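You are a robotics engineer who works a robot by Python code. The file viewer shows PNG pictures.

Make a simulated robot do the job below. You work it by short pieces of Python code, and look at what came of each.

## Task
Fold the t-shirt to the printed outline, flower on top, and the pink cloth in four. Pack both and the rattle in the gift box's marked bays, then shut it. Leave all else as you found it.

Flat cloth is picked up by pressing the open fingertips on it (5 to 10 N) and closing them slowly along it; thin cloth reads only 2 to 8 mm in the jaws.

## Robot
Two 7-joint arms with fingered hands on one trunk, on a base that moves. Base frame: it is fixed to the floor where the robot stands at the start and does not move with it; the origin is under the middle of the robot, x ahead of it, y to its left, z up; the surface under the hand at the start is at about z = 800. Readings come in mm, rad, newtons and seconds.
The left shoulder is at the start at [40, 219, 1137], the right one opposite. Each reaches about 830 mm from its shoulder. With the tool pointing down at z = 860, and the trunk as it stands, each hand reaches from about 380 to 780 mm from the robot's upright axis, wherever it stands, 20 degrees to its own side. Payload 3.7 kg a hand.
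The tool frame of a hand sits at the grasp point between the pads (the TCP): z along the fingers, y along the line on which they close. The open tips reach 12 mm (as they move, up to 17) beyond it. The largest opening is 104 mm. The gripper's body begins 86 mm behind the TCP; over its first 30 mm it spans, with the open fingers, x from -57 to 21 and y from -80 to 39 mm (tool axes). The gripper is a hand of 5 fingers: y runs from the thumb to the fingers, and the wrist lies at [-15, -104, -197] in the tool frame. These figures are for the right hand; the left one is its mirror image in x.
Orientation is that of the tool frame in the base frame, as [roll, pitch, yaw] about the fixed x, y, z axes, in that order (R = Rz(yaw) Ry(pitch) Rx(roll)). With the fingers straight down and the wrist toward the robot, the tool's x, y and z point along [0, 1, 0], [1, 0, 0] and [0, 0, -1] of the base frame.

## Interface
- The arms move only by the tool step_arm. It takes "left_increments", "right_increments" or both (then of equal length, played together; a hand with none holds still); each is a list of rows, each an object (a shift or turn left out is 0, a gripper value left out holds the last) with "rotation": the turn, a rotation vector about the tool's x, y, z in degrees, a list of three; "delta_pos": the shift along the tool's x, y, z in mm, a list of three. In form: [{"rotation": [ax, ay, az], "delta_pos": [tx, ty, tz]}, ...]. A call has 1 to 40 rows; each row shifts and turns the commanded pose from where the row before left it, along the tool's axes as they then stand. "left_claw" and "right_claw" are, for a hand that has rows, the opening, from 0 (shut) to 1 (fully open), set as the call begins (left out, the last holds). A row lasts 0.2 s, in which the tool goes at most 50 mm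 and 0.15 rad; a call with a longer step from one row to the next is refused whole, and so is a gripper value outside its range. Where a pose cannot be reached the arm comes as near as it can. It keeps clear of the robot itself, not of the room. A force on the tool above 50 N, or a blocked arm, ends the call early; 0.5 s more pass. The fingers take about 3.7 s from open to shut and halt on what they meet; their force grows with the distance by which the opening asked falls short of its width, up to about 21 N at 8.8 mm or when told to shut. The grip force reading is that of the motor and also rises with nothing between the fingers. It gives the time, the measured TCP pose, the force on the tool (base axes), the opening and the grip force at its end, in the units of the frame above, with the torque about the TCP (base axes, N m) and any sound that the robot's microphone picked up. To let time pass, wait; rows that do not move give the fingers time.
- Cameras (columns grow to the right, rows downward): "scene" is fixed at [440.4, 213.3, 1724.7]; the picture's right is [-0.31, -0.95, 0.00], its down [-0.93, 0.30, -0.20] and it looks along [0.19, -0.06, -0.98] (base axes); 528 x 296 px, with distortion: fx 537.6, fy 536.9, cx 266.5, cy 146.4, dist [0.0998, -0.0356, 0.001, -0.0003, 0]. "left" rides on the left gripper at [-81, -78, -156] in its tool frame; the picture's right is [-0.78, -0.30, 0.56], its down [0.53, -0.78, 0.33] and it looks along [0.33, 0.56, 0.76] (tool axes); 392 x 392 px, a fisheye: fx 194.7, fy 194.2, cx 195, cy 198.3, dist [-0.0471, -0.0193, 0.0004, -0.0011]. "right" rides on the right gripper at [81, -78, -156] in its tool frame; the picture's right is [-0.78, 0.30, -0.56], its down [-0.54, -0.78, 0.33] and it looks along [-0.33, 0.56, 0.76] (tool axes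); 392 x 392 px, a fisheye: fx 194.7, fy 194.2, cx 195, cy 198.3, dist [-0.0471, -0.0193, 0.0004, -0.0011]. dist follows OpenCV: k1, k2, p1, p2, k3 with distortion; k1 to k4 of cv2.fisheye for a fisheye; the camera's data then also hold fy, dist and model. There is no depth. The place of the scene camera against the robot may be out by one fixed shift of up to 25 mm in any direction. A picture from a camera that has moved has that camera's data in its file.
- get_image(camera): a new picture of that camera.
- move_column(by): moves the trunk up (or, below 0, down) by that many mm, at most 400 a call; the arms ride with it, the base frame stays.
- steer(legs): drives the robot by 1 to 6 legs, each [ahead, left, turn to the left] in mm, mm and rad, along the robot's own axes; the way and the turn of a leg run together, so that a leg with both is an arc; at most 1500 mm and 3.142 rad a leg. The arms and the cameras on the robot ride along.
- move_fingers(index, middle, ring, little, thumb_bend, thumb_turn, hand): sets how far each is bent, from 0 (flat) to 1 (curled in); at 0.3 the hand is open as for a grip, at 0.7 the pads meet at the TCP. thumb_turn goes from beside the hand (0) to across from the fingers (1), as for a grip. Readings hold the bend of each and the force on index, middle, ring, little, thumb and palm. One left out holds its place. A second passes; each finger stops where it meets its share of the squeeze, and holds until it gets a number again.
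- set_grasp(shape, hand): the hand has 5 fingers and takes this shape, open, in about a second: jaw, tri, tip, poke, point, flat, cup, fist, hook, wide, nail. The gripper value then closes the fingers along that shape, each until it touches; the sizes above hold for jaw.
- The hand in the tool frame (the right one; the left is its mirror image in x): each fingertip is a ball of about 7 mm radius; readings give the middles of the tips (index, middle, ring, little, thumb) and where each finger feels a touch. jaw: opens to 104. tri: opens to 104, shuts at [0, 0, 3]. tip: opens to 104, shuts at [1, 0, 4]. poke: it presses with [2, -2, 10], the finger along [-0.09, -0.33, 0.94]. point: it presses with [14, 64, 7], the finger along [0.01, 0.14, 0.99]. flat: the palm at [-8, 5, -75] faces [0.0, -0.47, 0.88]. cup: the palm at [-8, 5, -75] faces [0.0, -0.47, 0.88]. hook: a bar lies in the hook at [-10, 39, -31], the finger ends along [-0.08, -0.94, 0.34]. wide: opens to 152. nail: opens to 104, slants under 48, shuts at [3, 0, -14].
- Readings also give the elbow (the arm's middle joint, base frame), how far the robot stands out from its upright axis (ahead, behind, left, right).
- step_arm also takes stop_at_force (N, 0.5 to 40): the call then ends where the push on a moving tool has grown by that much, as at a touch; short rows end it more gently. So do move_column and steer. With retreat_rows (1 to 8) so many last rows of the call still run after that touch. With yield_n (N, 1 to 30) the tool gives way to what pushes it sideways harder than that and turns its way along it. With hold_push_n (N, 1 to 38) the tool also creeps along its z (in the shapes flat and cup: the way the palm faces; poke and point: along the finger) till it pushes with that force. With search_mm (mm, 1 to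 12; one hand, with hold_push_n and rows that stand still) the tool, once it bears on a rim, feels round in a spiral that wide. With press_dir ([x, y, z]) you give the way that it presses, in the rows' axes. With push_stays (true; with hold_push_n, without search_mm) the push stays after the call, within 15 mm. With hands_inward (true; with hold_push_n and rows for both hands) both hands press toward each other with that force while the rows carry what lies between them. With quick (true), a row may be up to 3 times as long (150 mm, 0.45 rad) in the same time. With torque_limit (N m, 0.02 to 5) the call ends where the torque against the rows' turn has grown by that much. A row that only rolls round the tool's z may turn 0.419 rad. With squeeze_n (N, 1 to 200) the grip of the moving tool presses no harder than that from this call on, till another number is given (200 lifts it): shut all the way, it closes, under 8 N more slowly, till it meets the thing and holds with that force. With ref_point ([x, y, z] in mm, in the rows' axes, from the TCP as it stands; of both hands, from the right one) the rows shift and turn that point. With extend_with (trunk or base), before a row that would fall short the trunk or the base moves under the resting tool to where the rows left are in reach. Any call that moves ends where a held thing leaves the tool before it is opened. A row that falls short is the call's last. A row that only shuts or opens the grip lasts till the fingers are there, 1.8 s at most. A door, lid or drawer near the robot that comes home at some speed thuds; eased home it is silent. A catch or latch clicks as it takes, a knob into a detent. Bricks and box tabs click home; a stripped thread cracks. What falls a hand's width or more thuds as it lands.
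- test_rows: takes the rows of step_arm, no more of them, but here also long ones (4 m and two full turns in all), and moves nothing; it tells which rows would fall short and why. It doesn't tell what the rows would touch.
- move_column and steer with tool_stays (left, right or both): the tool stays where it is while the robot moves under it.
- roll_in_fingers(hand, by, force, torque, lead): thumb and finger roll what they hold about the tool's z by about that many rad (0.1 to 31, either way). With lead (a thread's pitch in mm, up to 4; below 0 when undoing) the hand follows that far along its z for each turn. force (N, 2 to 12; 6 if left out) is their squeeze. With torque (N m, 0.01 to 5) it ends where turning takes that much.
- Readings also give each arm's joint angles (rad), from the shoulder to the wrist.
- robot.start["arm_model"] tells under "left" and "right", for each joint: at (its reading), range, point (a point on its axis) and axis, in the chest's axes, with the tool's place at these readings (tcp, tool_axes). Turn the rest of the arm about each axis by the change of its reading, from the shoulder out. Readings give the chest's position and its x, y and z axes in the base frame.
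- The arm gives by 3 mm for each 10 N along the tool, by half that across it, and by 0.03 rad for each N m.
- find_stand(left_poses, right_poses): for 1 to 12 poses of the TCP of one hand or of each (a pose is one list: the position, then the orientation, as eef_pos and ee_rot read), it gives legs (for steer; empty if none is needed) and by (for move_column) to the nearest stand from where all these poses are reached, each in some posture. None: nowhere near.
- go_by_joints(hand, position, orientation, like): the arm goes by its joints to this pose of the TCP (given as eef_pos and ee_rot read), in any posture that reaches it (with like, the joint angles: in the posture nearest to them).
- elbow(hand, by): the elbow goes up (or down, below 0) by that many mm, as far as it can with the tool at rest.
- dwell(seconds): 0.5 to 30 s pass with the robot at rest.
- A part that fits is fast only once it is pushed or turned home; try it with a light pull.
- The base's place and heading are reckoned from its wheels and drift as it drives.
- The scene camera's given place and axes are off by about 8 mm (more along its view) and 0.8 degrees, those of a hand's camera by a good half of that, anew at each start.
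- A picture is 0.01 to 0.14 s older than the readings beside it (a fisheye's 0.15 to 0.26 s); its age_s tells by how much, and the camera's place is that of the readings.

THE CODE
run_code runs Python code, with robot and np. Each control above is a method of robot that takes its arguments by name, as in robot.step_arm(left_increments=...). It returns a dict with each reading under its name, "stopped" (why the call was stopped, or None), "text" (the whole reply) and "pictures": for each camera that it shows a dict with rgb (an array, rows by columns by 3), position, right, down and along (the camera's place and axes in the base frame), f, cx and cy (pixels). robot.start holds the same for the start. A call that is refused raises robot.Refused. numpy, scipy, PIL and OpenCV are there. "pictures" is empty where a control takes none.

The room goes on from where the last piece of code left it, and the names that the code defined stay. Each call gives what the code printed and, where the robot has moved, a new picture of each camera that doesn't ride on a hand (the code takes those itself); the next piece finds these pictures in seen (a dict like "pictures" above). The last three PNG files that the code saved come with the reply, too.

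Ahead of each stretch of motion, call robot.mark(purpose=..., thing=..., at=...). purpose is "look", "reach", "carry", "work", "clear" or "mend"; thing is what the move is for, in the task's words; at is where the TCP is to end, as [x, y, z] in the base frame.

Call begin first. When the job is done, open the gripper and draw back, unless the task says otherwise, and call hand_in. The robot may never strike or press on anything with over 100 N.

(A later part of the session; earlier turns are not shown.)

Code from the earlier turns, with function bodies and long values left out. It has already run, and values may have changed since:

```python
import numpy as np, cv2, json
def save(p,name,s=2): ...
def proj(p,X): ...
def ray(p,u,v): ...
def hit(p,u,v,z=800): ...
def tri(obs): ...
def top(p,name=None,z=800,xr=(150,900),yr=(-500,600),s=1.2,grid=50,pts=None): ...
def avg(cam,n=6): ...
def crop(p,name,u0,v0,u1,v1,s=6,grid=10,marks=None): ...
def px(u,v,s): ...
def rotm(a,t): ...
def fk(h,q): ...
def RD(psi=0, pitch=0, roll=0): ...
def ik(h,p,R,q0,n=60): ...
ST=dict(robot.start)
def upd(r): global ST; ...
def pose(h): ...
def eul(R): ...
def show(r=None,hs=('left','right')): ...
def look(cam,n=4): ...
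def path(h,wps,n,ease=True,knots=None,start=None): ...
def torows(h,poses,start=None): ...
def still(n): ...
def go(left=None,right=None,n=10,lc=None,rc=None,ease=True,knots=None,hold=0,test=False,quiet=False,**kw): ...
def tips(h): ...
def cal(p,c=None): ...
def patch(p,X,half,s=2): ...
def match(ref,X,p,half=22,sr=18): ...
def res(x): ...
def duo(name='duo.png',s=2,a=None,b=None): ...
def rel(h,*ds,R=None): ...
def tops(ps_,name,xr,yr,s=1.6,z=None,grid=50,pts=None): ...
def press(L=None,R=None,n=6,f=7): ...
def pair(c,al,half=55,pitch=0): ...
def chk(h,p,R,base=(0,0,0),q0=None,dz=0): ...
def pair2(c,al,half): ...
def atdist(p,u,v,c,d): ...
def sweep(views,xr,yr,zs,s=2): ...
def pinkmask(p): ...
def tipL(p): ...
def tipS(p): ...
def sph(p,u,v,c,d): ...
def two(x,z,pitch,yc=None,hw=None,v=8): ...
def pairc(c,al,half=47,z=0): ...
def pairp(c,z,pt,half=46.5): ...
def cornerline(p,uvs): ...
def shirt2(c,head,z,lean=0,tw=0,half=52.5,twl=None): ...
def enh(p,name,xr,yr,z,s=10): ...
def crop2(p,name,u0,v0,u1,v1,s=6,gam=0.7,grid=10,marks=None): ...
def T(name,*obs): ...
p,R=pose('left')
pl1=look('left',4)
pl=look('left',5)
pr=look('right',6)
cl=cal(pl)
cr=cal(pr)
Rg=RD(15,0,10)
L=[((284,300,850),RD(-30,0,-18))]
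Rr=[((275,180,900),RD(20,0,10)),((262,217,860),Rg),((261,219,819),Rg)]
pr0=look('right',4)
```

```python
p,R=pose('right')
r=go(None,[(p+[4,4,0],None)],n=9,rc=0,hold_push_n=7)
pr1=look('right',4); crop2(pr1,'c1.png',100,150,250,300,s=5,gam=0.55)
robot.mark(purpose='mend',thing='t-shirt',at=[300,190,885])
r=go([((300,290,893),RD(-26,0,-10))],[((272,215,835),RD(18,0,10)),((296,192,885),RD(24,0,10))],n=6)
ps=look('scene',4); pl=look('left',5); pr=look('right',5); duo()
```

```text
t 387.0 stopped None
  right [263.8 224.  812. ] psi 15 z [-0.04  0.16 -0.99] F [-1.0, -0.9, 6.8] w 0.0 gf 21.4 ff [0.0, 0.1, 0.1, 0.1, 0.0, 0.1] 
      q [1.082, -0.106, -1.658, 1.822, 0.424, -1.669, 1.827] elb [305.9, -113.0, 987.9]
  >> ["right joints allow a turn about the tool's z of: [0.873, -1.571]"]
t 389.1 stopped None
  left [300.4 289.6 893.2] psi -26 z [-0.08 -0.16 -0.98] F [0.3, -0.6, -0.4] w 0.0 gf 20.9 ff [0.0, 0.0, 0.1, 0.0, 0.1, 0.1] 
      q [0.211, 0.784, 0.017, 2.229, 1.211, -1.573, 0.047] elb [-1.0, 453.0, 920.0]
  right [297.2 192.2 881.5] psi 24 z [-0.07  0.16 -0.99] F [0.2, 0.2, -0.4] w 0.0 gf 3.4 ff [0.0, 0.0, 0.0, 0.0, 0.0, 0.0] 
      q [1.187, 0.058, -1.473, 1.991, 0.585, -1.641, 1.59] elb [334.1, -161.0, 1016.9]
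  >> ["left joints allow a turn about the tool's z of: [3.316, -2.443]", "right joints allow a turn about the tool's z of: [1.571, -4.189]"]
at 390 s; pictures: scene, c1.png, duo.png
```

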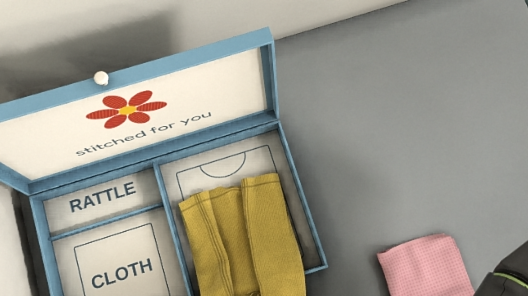

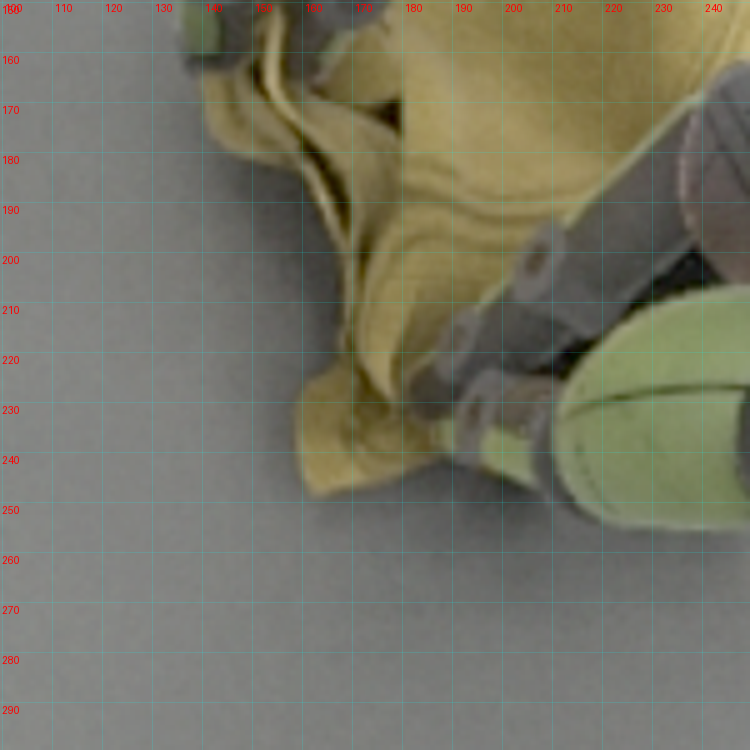

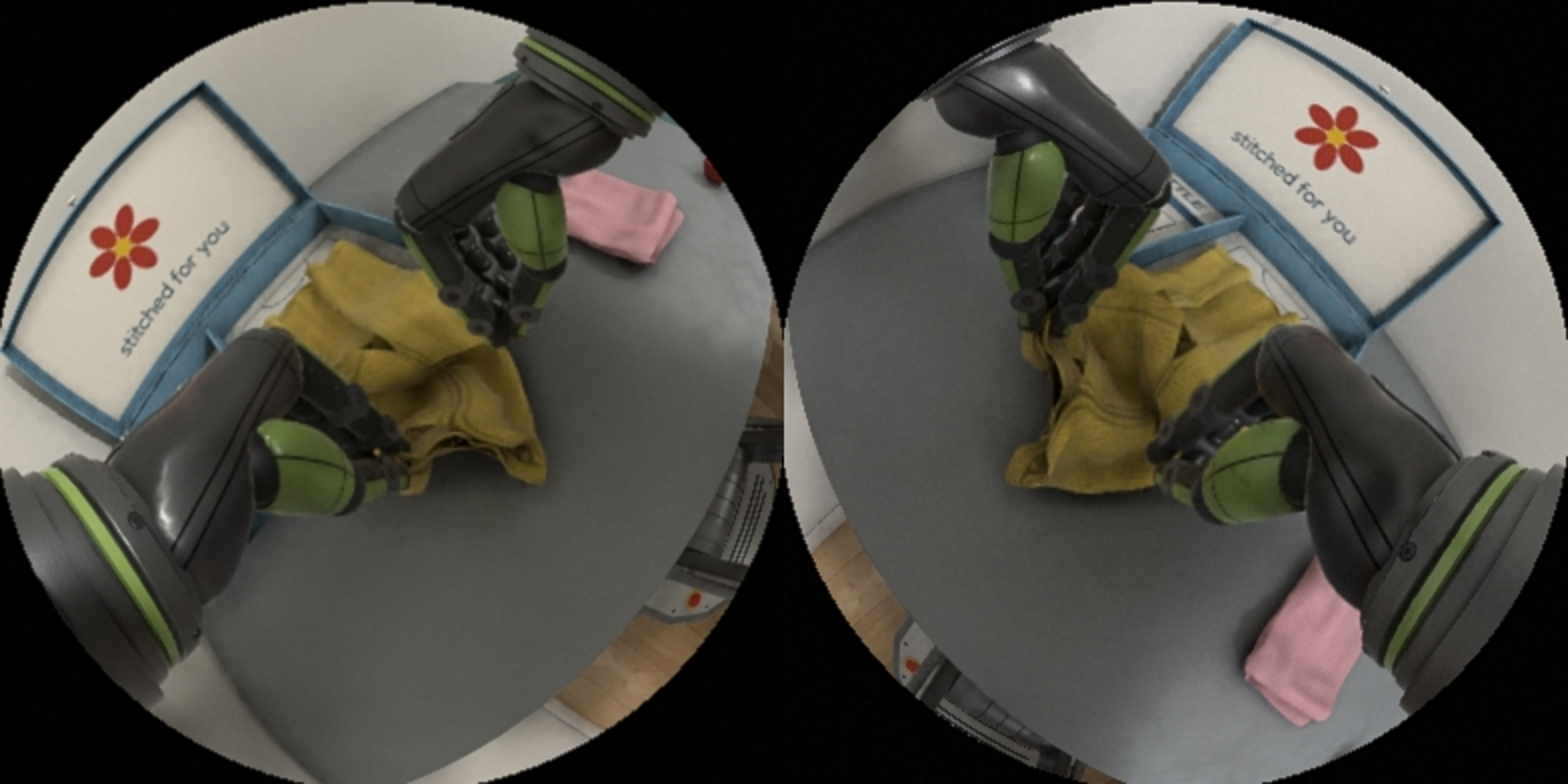

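```python
pl=look('left',10); pr=look('right',10); cl=cal(pl); cr=cal(pr)
crop2(pl,'c2.png',185,150,295,260,s=9,gam=0.5)
crop2(pr,'c3.png',100,150,210,260,s=9,gam=0.5)
```

```text
at 394 s; pictures: c2.png, c3.png
```

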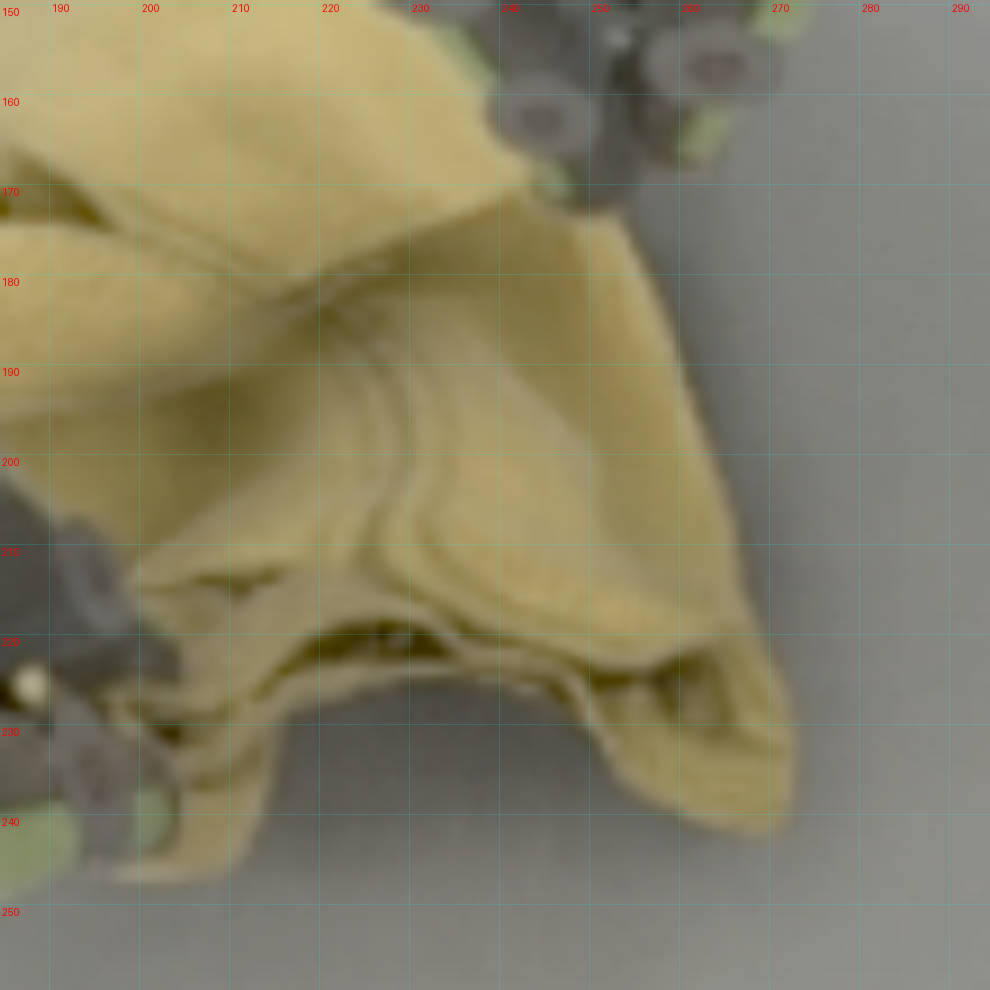

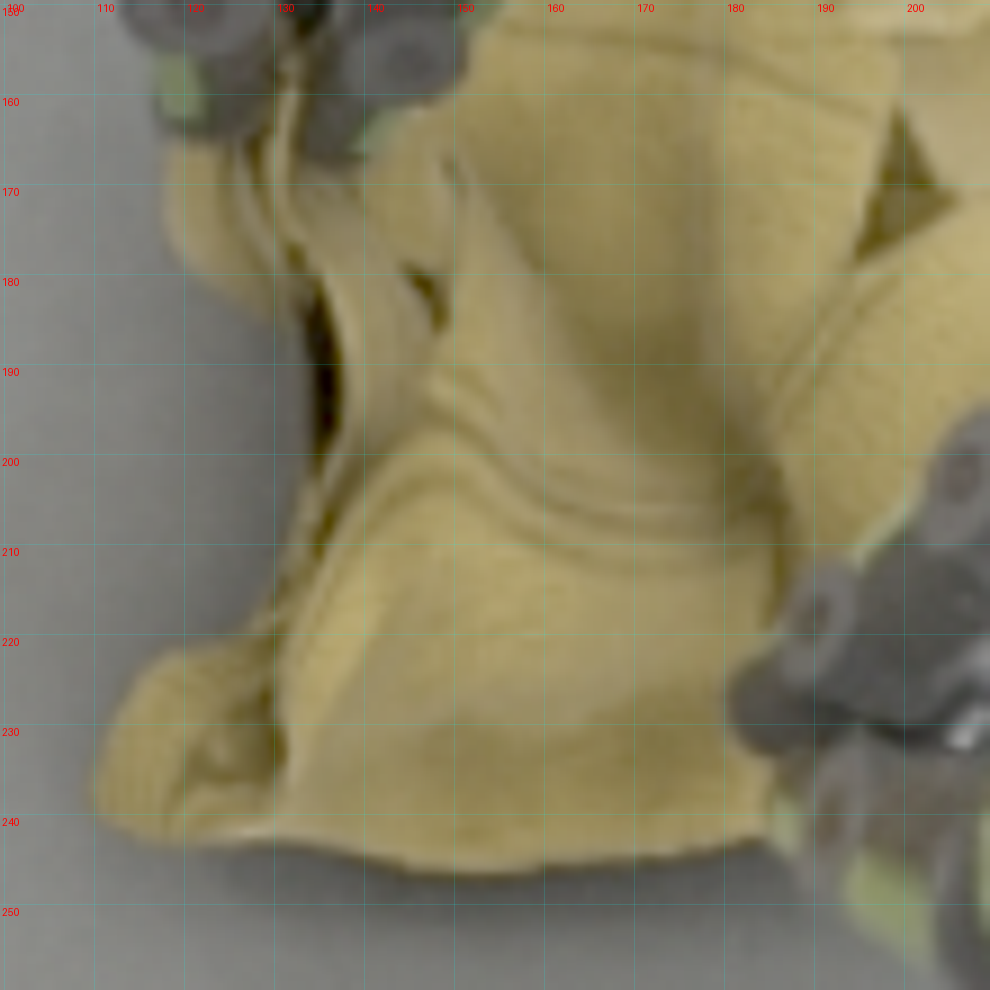

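```python
T('tip',(cl,269,241),(cr,111,239)); T('seam',(cl,264,221),(cr,131,236)); T('shoulder pt',(cl,226,213),(cr,148,197)); T('mid sh',(cl,250,222),(cr,135,216))
for z in (805,820,835): print(z,[hit(cr,*uv,z).round(0)[:2].tolist() for uv in[(131,242),(150,246),(184,242)]],[hit(cl,*uv,z).round(0)[:2].tolist() for uv in[(268,220),(261,192),(253,173)]])
ps=look('scene',4); cs=cal(ps); print('hem',[hit(cs,u,v,810).round(0)[:2] for u,v in[(178,201),(279,173)]])
```

```text
tip [243. 245. 831.] [[2.8, 2.0], [2.6, -2.4]]
seam [260. 232. 844.] [[2.6, 1.9], [2.5, -2.2]]
shoulder pt [299. 252. 858.] [[1.6, 1.4], [1.7, -1.3]]
mid sh [272. 244. 856.] [[0.7, 0.6], [0.8, -0.6]]
805 [[261.0, 231.0], [277.0, 211.0], [318.0, 184.0]] [[271.0, 220.0], [304.0, 192.0], [333.0, 172.0]]
820 [[258.0, 229.0], [273.0, 211.0], [311.0, 185.0]] [[267.0, 223.0], [298.0, 197.0], [325.0, 178.0]]
835 [[254.0, 228.0], [268.0, 210.0], [304.0, 187.0]] [[263.0, 226.0], [292.0, 201.0], [318.0, 184.0]]
hem [array([578., 320.]), array([569., 145.])]
at 396 s; pictures: none, as the robot has not moved
```

```python
robot.mark(purpose='mend',thing='t-shirt',at=[572,232,814])
Rg=RD(14,2,0)
Rr=[((380,170,925),RD(22,2,4)),((520,215,900),Rg),((562,230,858),Rg)]
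go(None,Rr+[((590,228,818),Rg)],n=12,test=True)
r=go(None,Rr,n=10,rc=0.27)
pr=look('right',6); cr=cal(pr); crop2(pr,'c3.png',90,150,260,320,s=6,gam=0.7)
print(tips('right').round(0))
```

```text
TEST every row is in reach
right fingertips at the last pose, as now bent (base frame): [[589.0, 236.0, 814.0], [595.0, 218.0, 814.0], [600.0, 203.0, 817.0], [606.0, 189.0, 830.0], [585.0, 225.0, 816.0]]
t 398.9 stopped None
  right [562.3 230.1 858.1] psi 14 z [ 0.03  0.01 -1.  ] F [0.2, 0.3, 0.0] w 29.9 gf 0.1 ff [0.1, 0.0, 0.0, 0.0, 0.1, 0.0] 
      q [1.361, -0.211, -1.487, 0.794, 0.749, -1.129, 1.075] elb [325.1, -76.9, 1072.8]
  >> ["right joints allow a turn about the tool's z of: [0.349, -1.047]"]
[[582. 241. 855.]
 [585. 224. 854.]
 [589. 208. 859.]
 [595. 196. 871.]
 [540. 225. 854.]]
at 399 s; pictures: scene, c3.png
```

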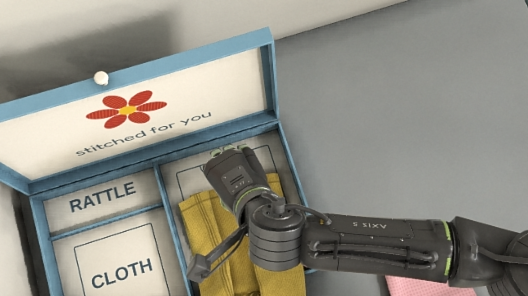

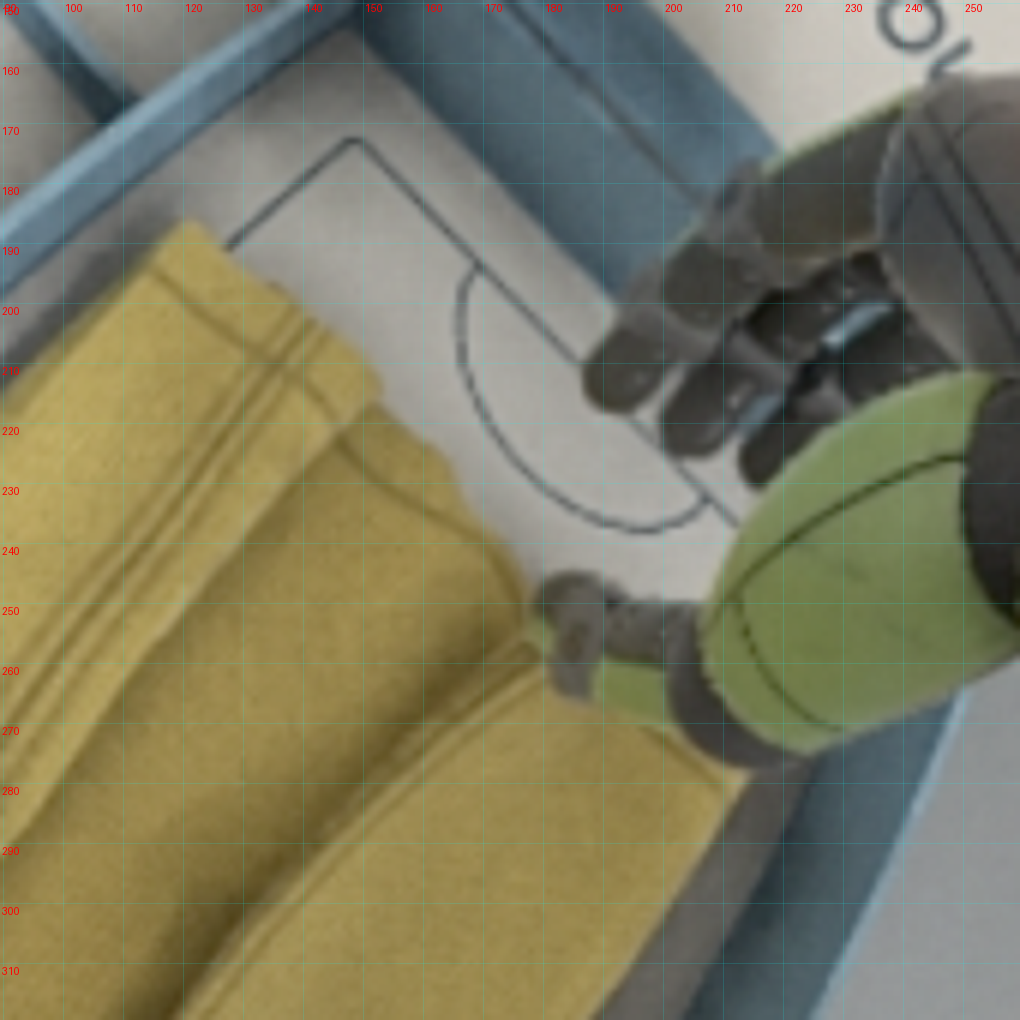

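```python
E=[hit(cr,*uv,806).round(0) for uv in[(152,217),(163,226),(177,247),(120,186),(213,279)]]; print(E, 'outline',hit(cr,148,172.5,804).round(0))
e=(E[1]+E[2])/2
C=np.array([e[0]-10,e[1]-1,822]); print(C)
r=go(None,[(C,Rg)],n=4,quiet=True)
r=go(None,[],n=6,hold_push_n=7)
pr0=look('right',4); crop2(pr0,'c1.png',100,150,250,300,s=6,gam=0.7)
print(tips('right').round(0))
```

```text
[array([571., 265., 806.]), array([572., 247., 806.]), array([564., 218., 806.]), array([570., 318., 806.]), array([562., 150., 806.])] outline [615. 308. 804.]
[558.  231.5 822. ]
  >> ["right joints allow a turn about the tool's z of: [0.175, -0.873]"]
t 402.0 stopped None
  right [557.8 232.3 810.9] psi 14 z [ 0.03  0.01 -1.  ] F [-1.5, -0.5, 6.9] w 27.5 gf 1.8 ff [0.1, 0.0, 0.0, 0.0, 0.0, 0.0] 
      q [1.278, -0.255, -1.51, 0.696, 0.691, -1.049, 1.089] elb [312.0, -65.1, 1050.1]
  >> ["right joints allow a turn about the tool's z of: [0.175, -0.873]"]
[[573. 242. 808.]
 [581. 226. 807.]
 [579. 209. 811.]
 [583. 196. 823.]
 [538. 228. 808.]]
at 402 s; pictures: scene, c1.png
```

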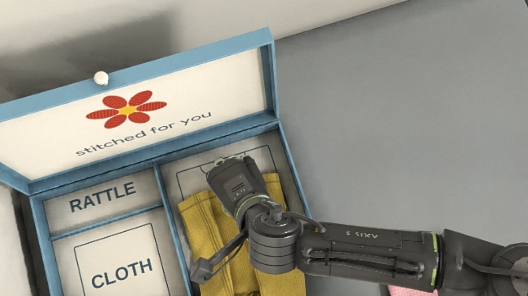

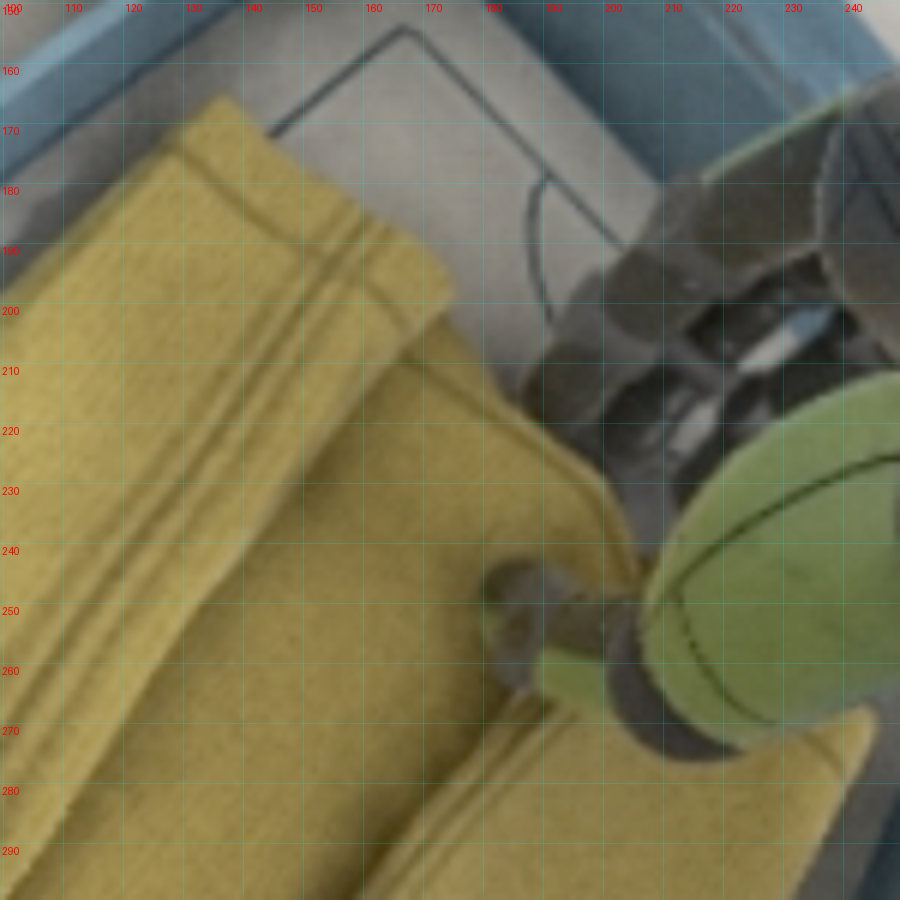

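```python
p,R=pose('right')
r=go(None,[(p+[11,3,0],None)],n=8,rc=0,hold_push_n=7)
r=go([((328,288,897),None)],[((572,234,819),RD(14,4,0)),((591,230,819),RD(14,8,0))],n=5)
ps=look('scene',5); cs=cal(ps); pr=look('right',5); pl=look('left',5); duo()
crop2(ps,'c1.png',145,135,330,296,s=5,grid=20)
```

```text
t 405.3 stopped None
  right [568.1 237.  809.1] psi 14 z [ 0.04  0.01 -1.  ] F [-2.7, -0.3, 7.8] w 4.1 gf 20.9 ff [5.7, 0.0, 0.0, 0.0, 0.0, 0.0] 
      q [1.279, -0.318, -1.496, 0.555, 0.709, -0.99, 1.021] elb [303.1, -47.9, 1052.0]
  >> ["right joints allow a turn about the tool's z of: [0.175, -0.698]"]
t 406.8 stopped None
  left [328.8 288.2 896.3] psi -26 z [-0.08 -0.16 -0.98] F [0.1, -0.5, -0.4] w 0.0 gf 20.6 ff [0.1, 0.0, 0.0, 0.1, 0.1, 0.0] 
      q [0.328, 0.754, -0.073, 2.143, 1.183, -1.58, 0.042] elb [27.0, 448.9, 922.0]
  right [592.3 227.6 814.7] psi 14 z [ 0.13  0.03 -0.99] F [0.2, 0.1, 0.0] w 0.0 gf 20.6 ff [0.0, 0.1, 0.0, 0.0, 0.0, 0.0] 
      q [1.278, -0.265, -1.527, 0.618, 0.609, -0.946, 1.108] elb [311.2, -62.0, 1048.9]
  >> ["left joints allow a turn about the tool's z of: [3.316, -2.443]", "right joints allow a turn about the tool's z of: [0.175, -0.698]"]
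at 408 s; pictures: scene, duo.png, c1.png
```

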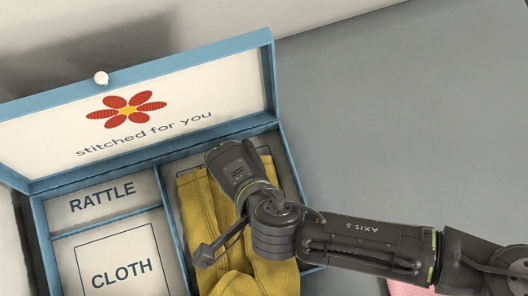

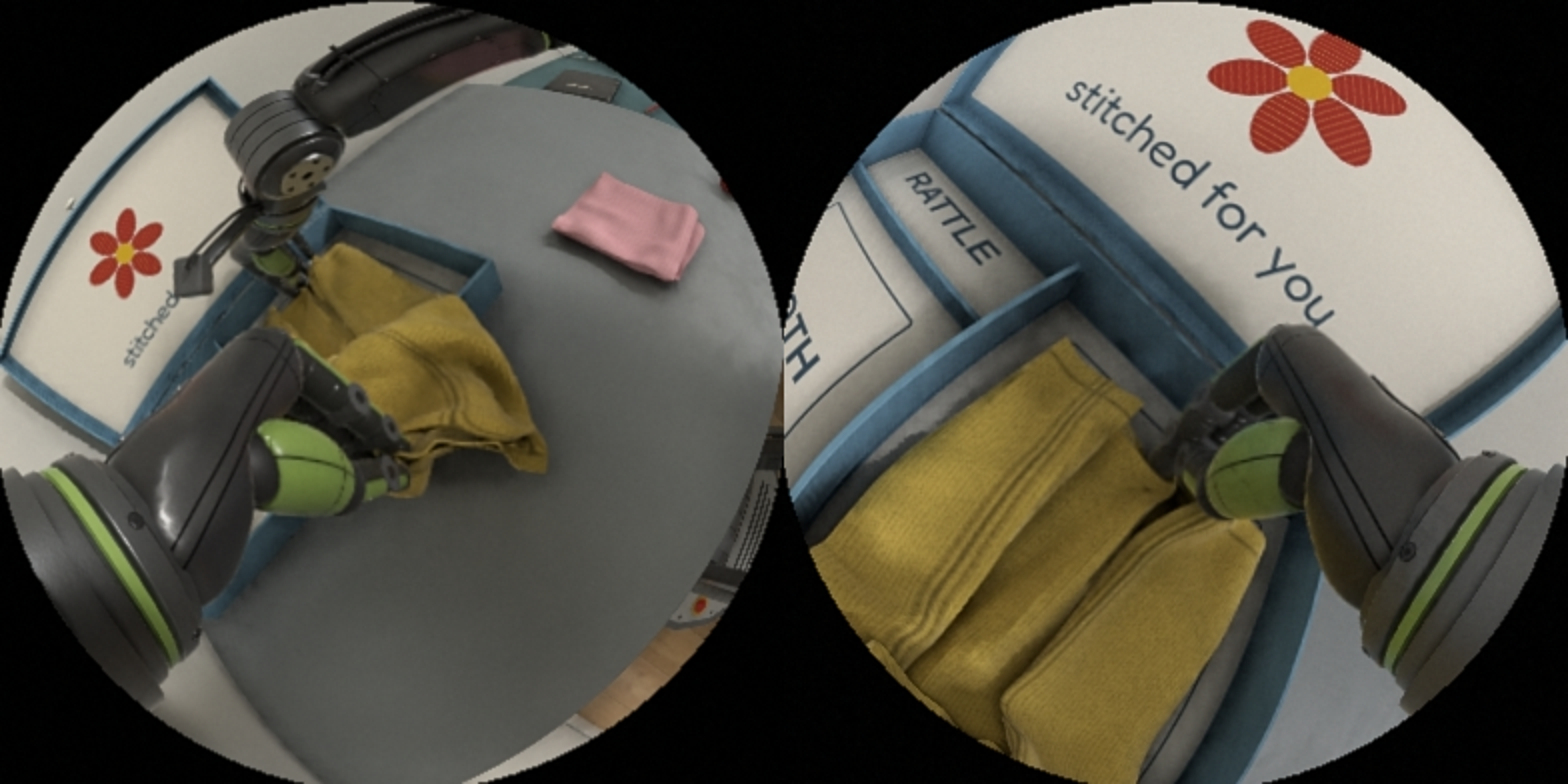

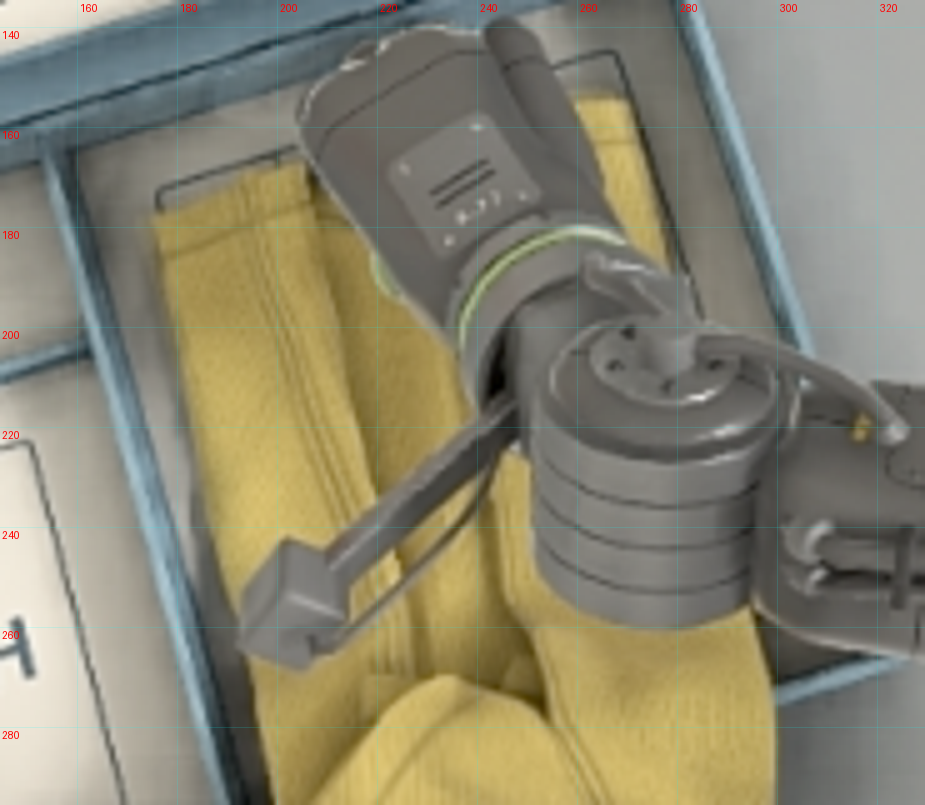

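```python
r=go(None,[((593,228,824),None),((590,226,860),None)],n=6,rc=0.3,quiet=True)
robot.mark(purpose='mend',thing='t-shirt',at=[305,218,840])
Rg=RD(50,14,0)
Rr=[((500,190,920),RD(25,6,4)),((360,165,925),RD(42,12,2)),((298,188,895),Rg)]
go(None,Rr,n=12,test=True)
r=go(None,Rr,n=12,rc=0.45)
ps=look('scene',5); pl=look('left',8); pr=look('right',8); cl=cal(pl); cr=cal(pr); cs=cal(ps)
crop2(pl,'c2.png',185,150,295,260,s=8,gam=0.5)
crop2(pr,'c3.png',100,150,240,290,s=7,gam=0.5)
crop2(ps,'c1.png',145,135,330,296,s=5,grid=20)
```

```text
>> ["right joints allow a turn about the tool's z of: [0.349, -0.873]"]
TEST every row is in reach
right fingertips at the last pose, as now bent (base frame): [[308.0, 210.0, 897.0], [322.0, 198.0, 898.0], [334.0, 187.0, 901.0], [345.0, 176.0, 913.0], [284.0, 169.0, 888.0]]
t 414.8 stopped None
  right [297.9 187.8 896.3] psi 50 z [ 0.15  0.19 -0.97] F [0.4, 0.0, -0.3] w 45.2 gf 0.1 ff [0.0, 0.1, 0.0, 0.0, 0.0, 0.0] 
      q [1.283, 0.185, -1.602, 2.138, 0.436, -1.363, 1.304] elb [348.0, -198.8, 1045.0]
  >> ["right joints allow a turn about the tool's z of: [1.745, -1.047]"]
at 417 s; pictures: scene, c2.png, c3.png, c1.png
```

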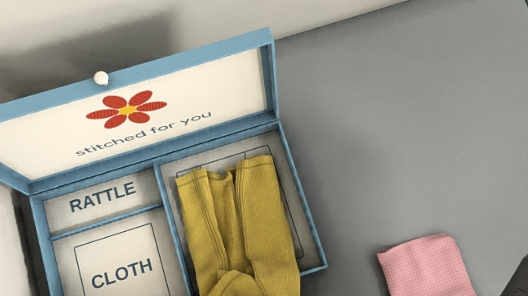

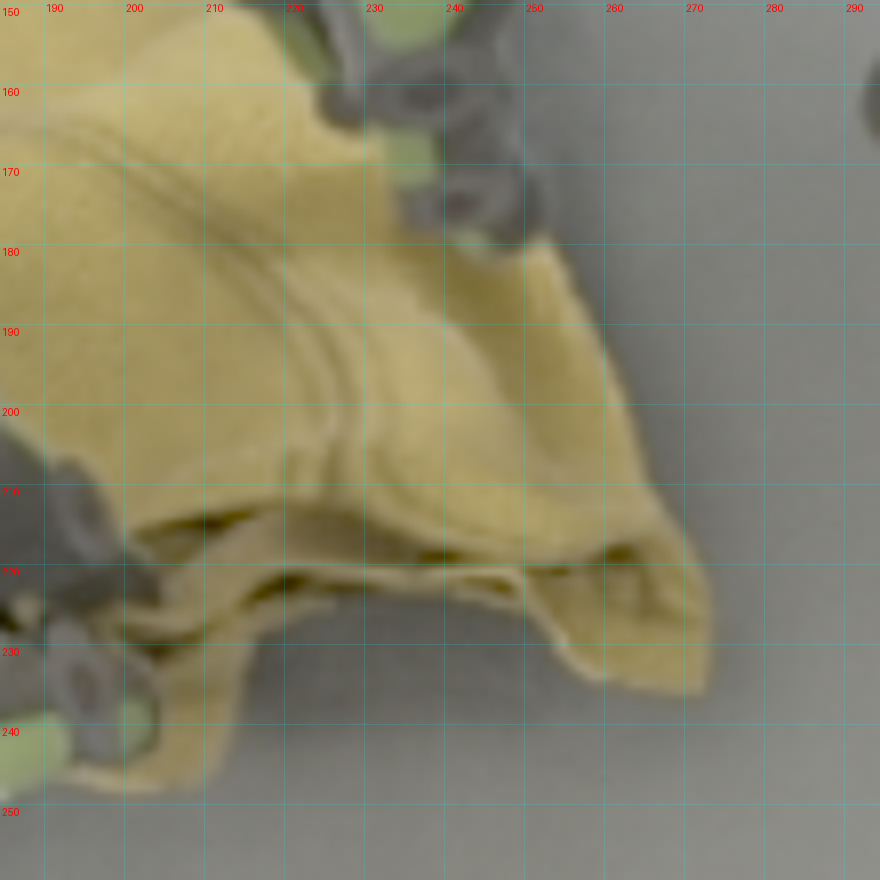

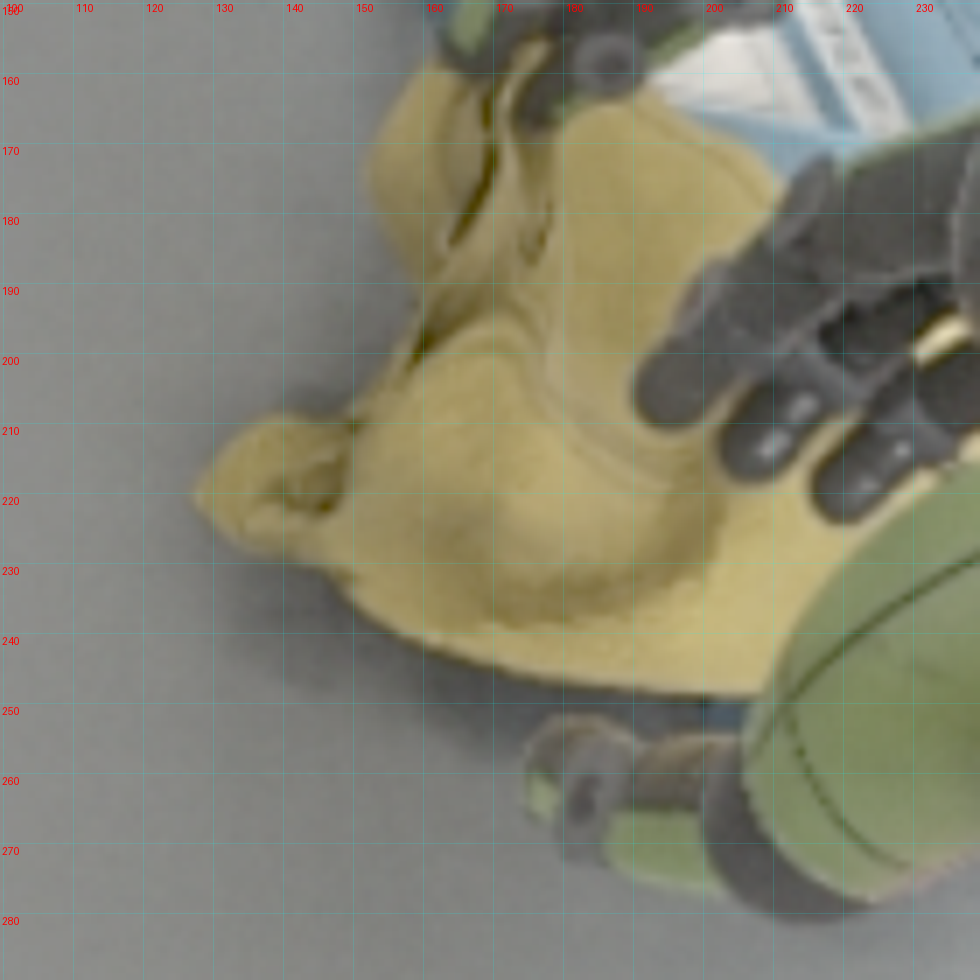

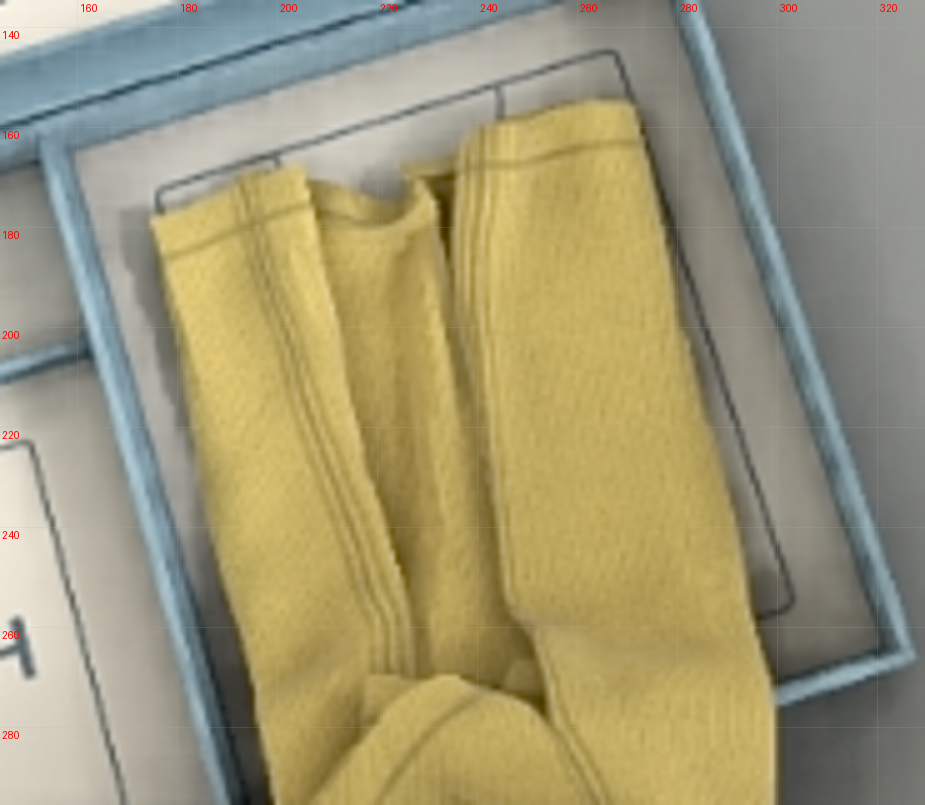

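```python
T('tip',(cl,272,236),(cr,127,220)); T('seam',(cl,264,217),(cr,148,223)); T('shoulder pt',(cl,226,212),(cr,170,193))
for z in (815,830,845): print(z,[hit(cr,*uv,z).round(0)[:2].tolist() for uv in[(146,231),(160,241),(180,247),(205,249)]],[hit(cl,*uv,z).round(0)[:2].tolist() for uv in[(267,213),(261,195),(254,180)]])
Rg=RD(55,16,0); C=np.array([301,222,832.])
M=[C+Rg@np.array(t) for t in ST['right_fingertips']]+[C]
print(np.round(M))
crop2(cr,'c3.png',100,150,240,290,s=7,gam=0.5,marks=M); crop2(cl,'c2.png',185,150,315,260,s=7,gam=0.5,marks=M)
```

```text
tip [274. 237. 824.] [[1.1, 3.0], [3.0, 0.9]]
seam [295. 226. 835.] [[0.9, 2.5], [2.5, 0.6]]
shoulder pt [326. 252. 863.] [[1.4, 3.6], [3.3, 0.6]]
815 [[298.0, 224.0], [314.0, 207.0], [343.0, 192.0], [390.0, 178.0]] [[304.0, 213.0], [326.0, 196.0], [349.0, 182.0]]
830 [[289.0, 219.0], [304.0, 203.0], [331.0, 189.0], [374.0, 176.0]] [[300.0, 216.0], [321.0, 201.0], [342.0, 188.0]]
845 [[279.0, 214.0], [293.0, 199.0], [318.0, 186.0], [358.0, 174.0]] [[296.0, 220.0], [315.0, 205.0], [335.0, 193.0]]
[[314. 250. 837.]
 [327. 242. 837.]
 [341. 230. 840.]
 [352. 221. 853.]
 [285. 198. 821.]
 [301. 222. 832.]]
at 417 s; pictures: c3.png, c2.png
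```

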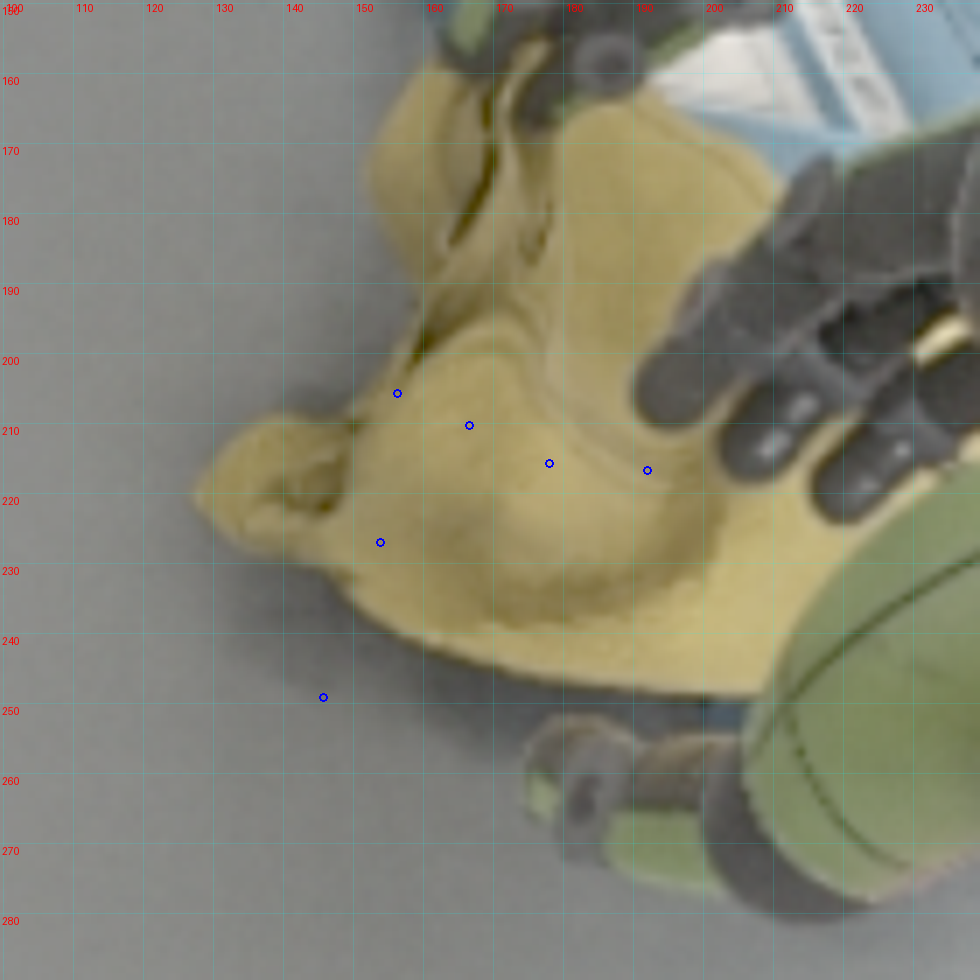

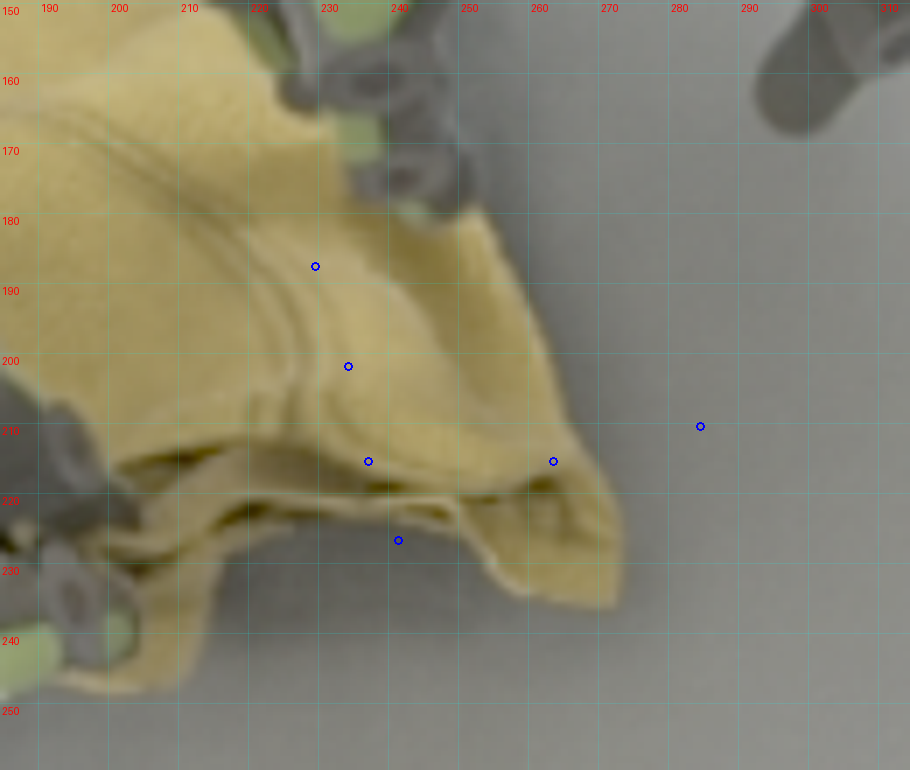

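```python
Rg=RD(55,10,0); C=np.array([309,214,822.])
r=go(None,[(C+[-2,-4,35],Rg),(C,Rg)],n=6,rc=0.4,quiet=True)
r=go(None,[],n=6,hold_push_n=6)
print(tips('right').round(0))
pr0=look('right',4); crop2(pr0,'c1.png',100,150,250,300,s=6,gam=0.55)
```

```text
>> ["right joints allow a turn about the tool's z of: [1.745, -0.698]"]
t 421.8 stopped None
  right [310.3 214.8 814.2] psi 55 z [ 0.1   0.14 -0.99] F [-0.4, -1.4, 6.7] w 42.2 gf 0.0 ff [0.1, 0.1, 0.1, 0.0, 6.2, 0.0] 
      q [1.183, 0.131, -1.703, 1.881, 0.405, -1.129, 1.185] elb [335.8, -183.7, 1013.9]
  >> ["right joints allow a turn about the tool's z of: [1.222, -0.698]"]
[[321. 241. 815.]
 [335. 231. 815.]
 [349. 221. 819.]
 [362. 213. 831.]
 [294. 192. 806.]]
at 422 s; pictures: scene, c1.png
```

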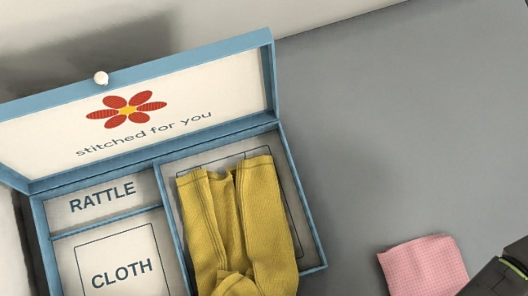

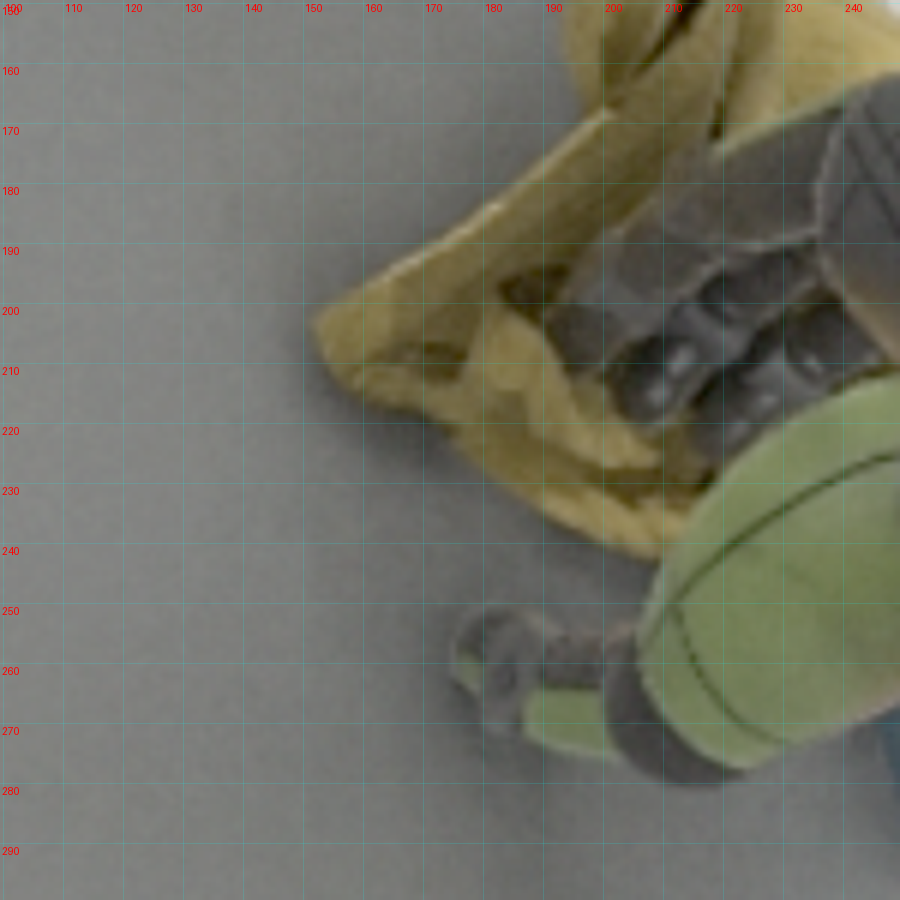

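```python
p,R=pose('right')
r=go(None,[(p+[3,4,0],None)],n=10,rc=0,hold_push_n=6)
pr1=look('right',4); crop2(pr1,'c1.png',100,150,250,300,s=5,gam=0.55)
r=go(None,[((316,212,845),RD(48,8,2)),((332,186,885),RD(32,4,8))],n=6)
ps=look('scene',4); pl=look('left',5); pr=look('right',5); duo()
```

```text
t 428.5 stopped None
  right [312.5 219.3 811.3] psi 55 z [ 0.1   0.14 -0.98] F [-0.3, -1.4, 6.8] w 0.0 gf 20.5 ff [0.0, 0.0, 0.0, 0.0, 2.0, 0.0] 
      q [1.176, 0.122, -1.702, 1.861, 0.396, -1.117, 1.18] elb [334.0, -181.1, 1012.1]
  >> ["right joints allow a turn about the tool's z of: [1.745, -0.698]"]
t 430.2 stopped None
  right [332.8 186.2 883. ] psi 32 z [-0.01  0.15 -0.99] F [0.2, 0.0, -0.5] w 0.0 gf 21.2 ff [0.1, 0.0, 0.1, 0.0, 0.0, 0.1] 
      q [1.23, 0.155, -1.494, 1.972, 0.585, -1.459, 1.417] elb [342.9, -190.0, 1031.9]
  >> ["right joints allow a turn about the tool's z of: [1.745, -3.84]"]
at 431 s; pictures: scene, c1.png, duo.png
```

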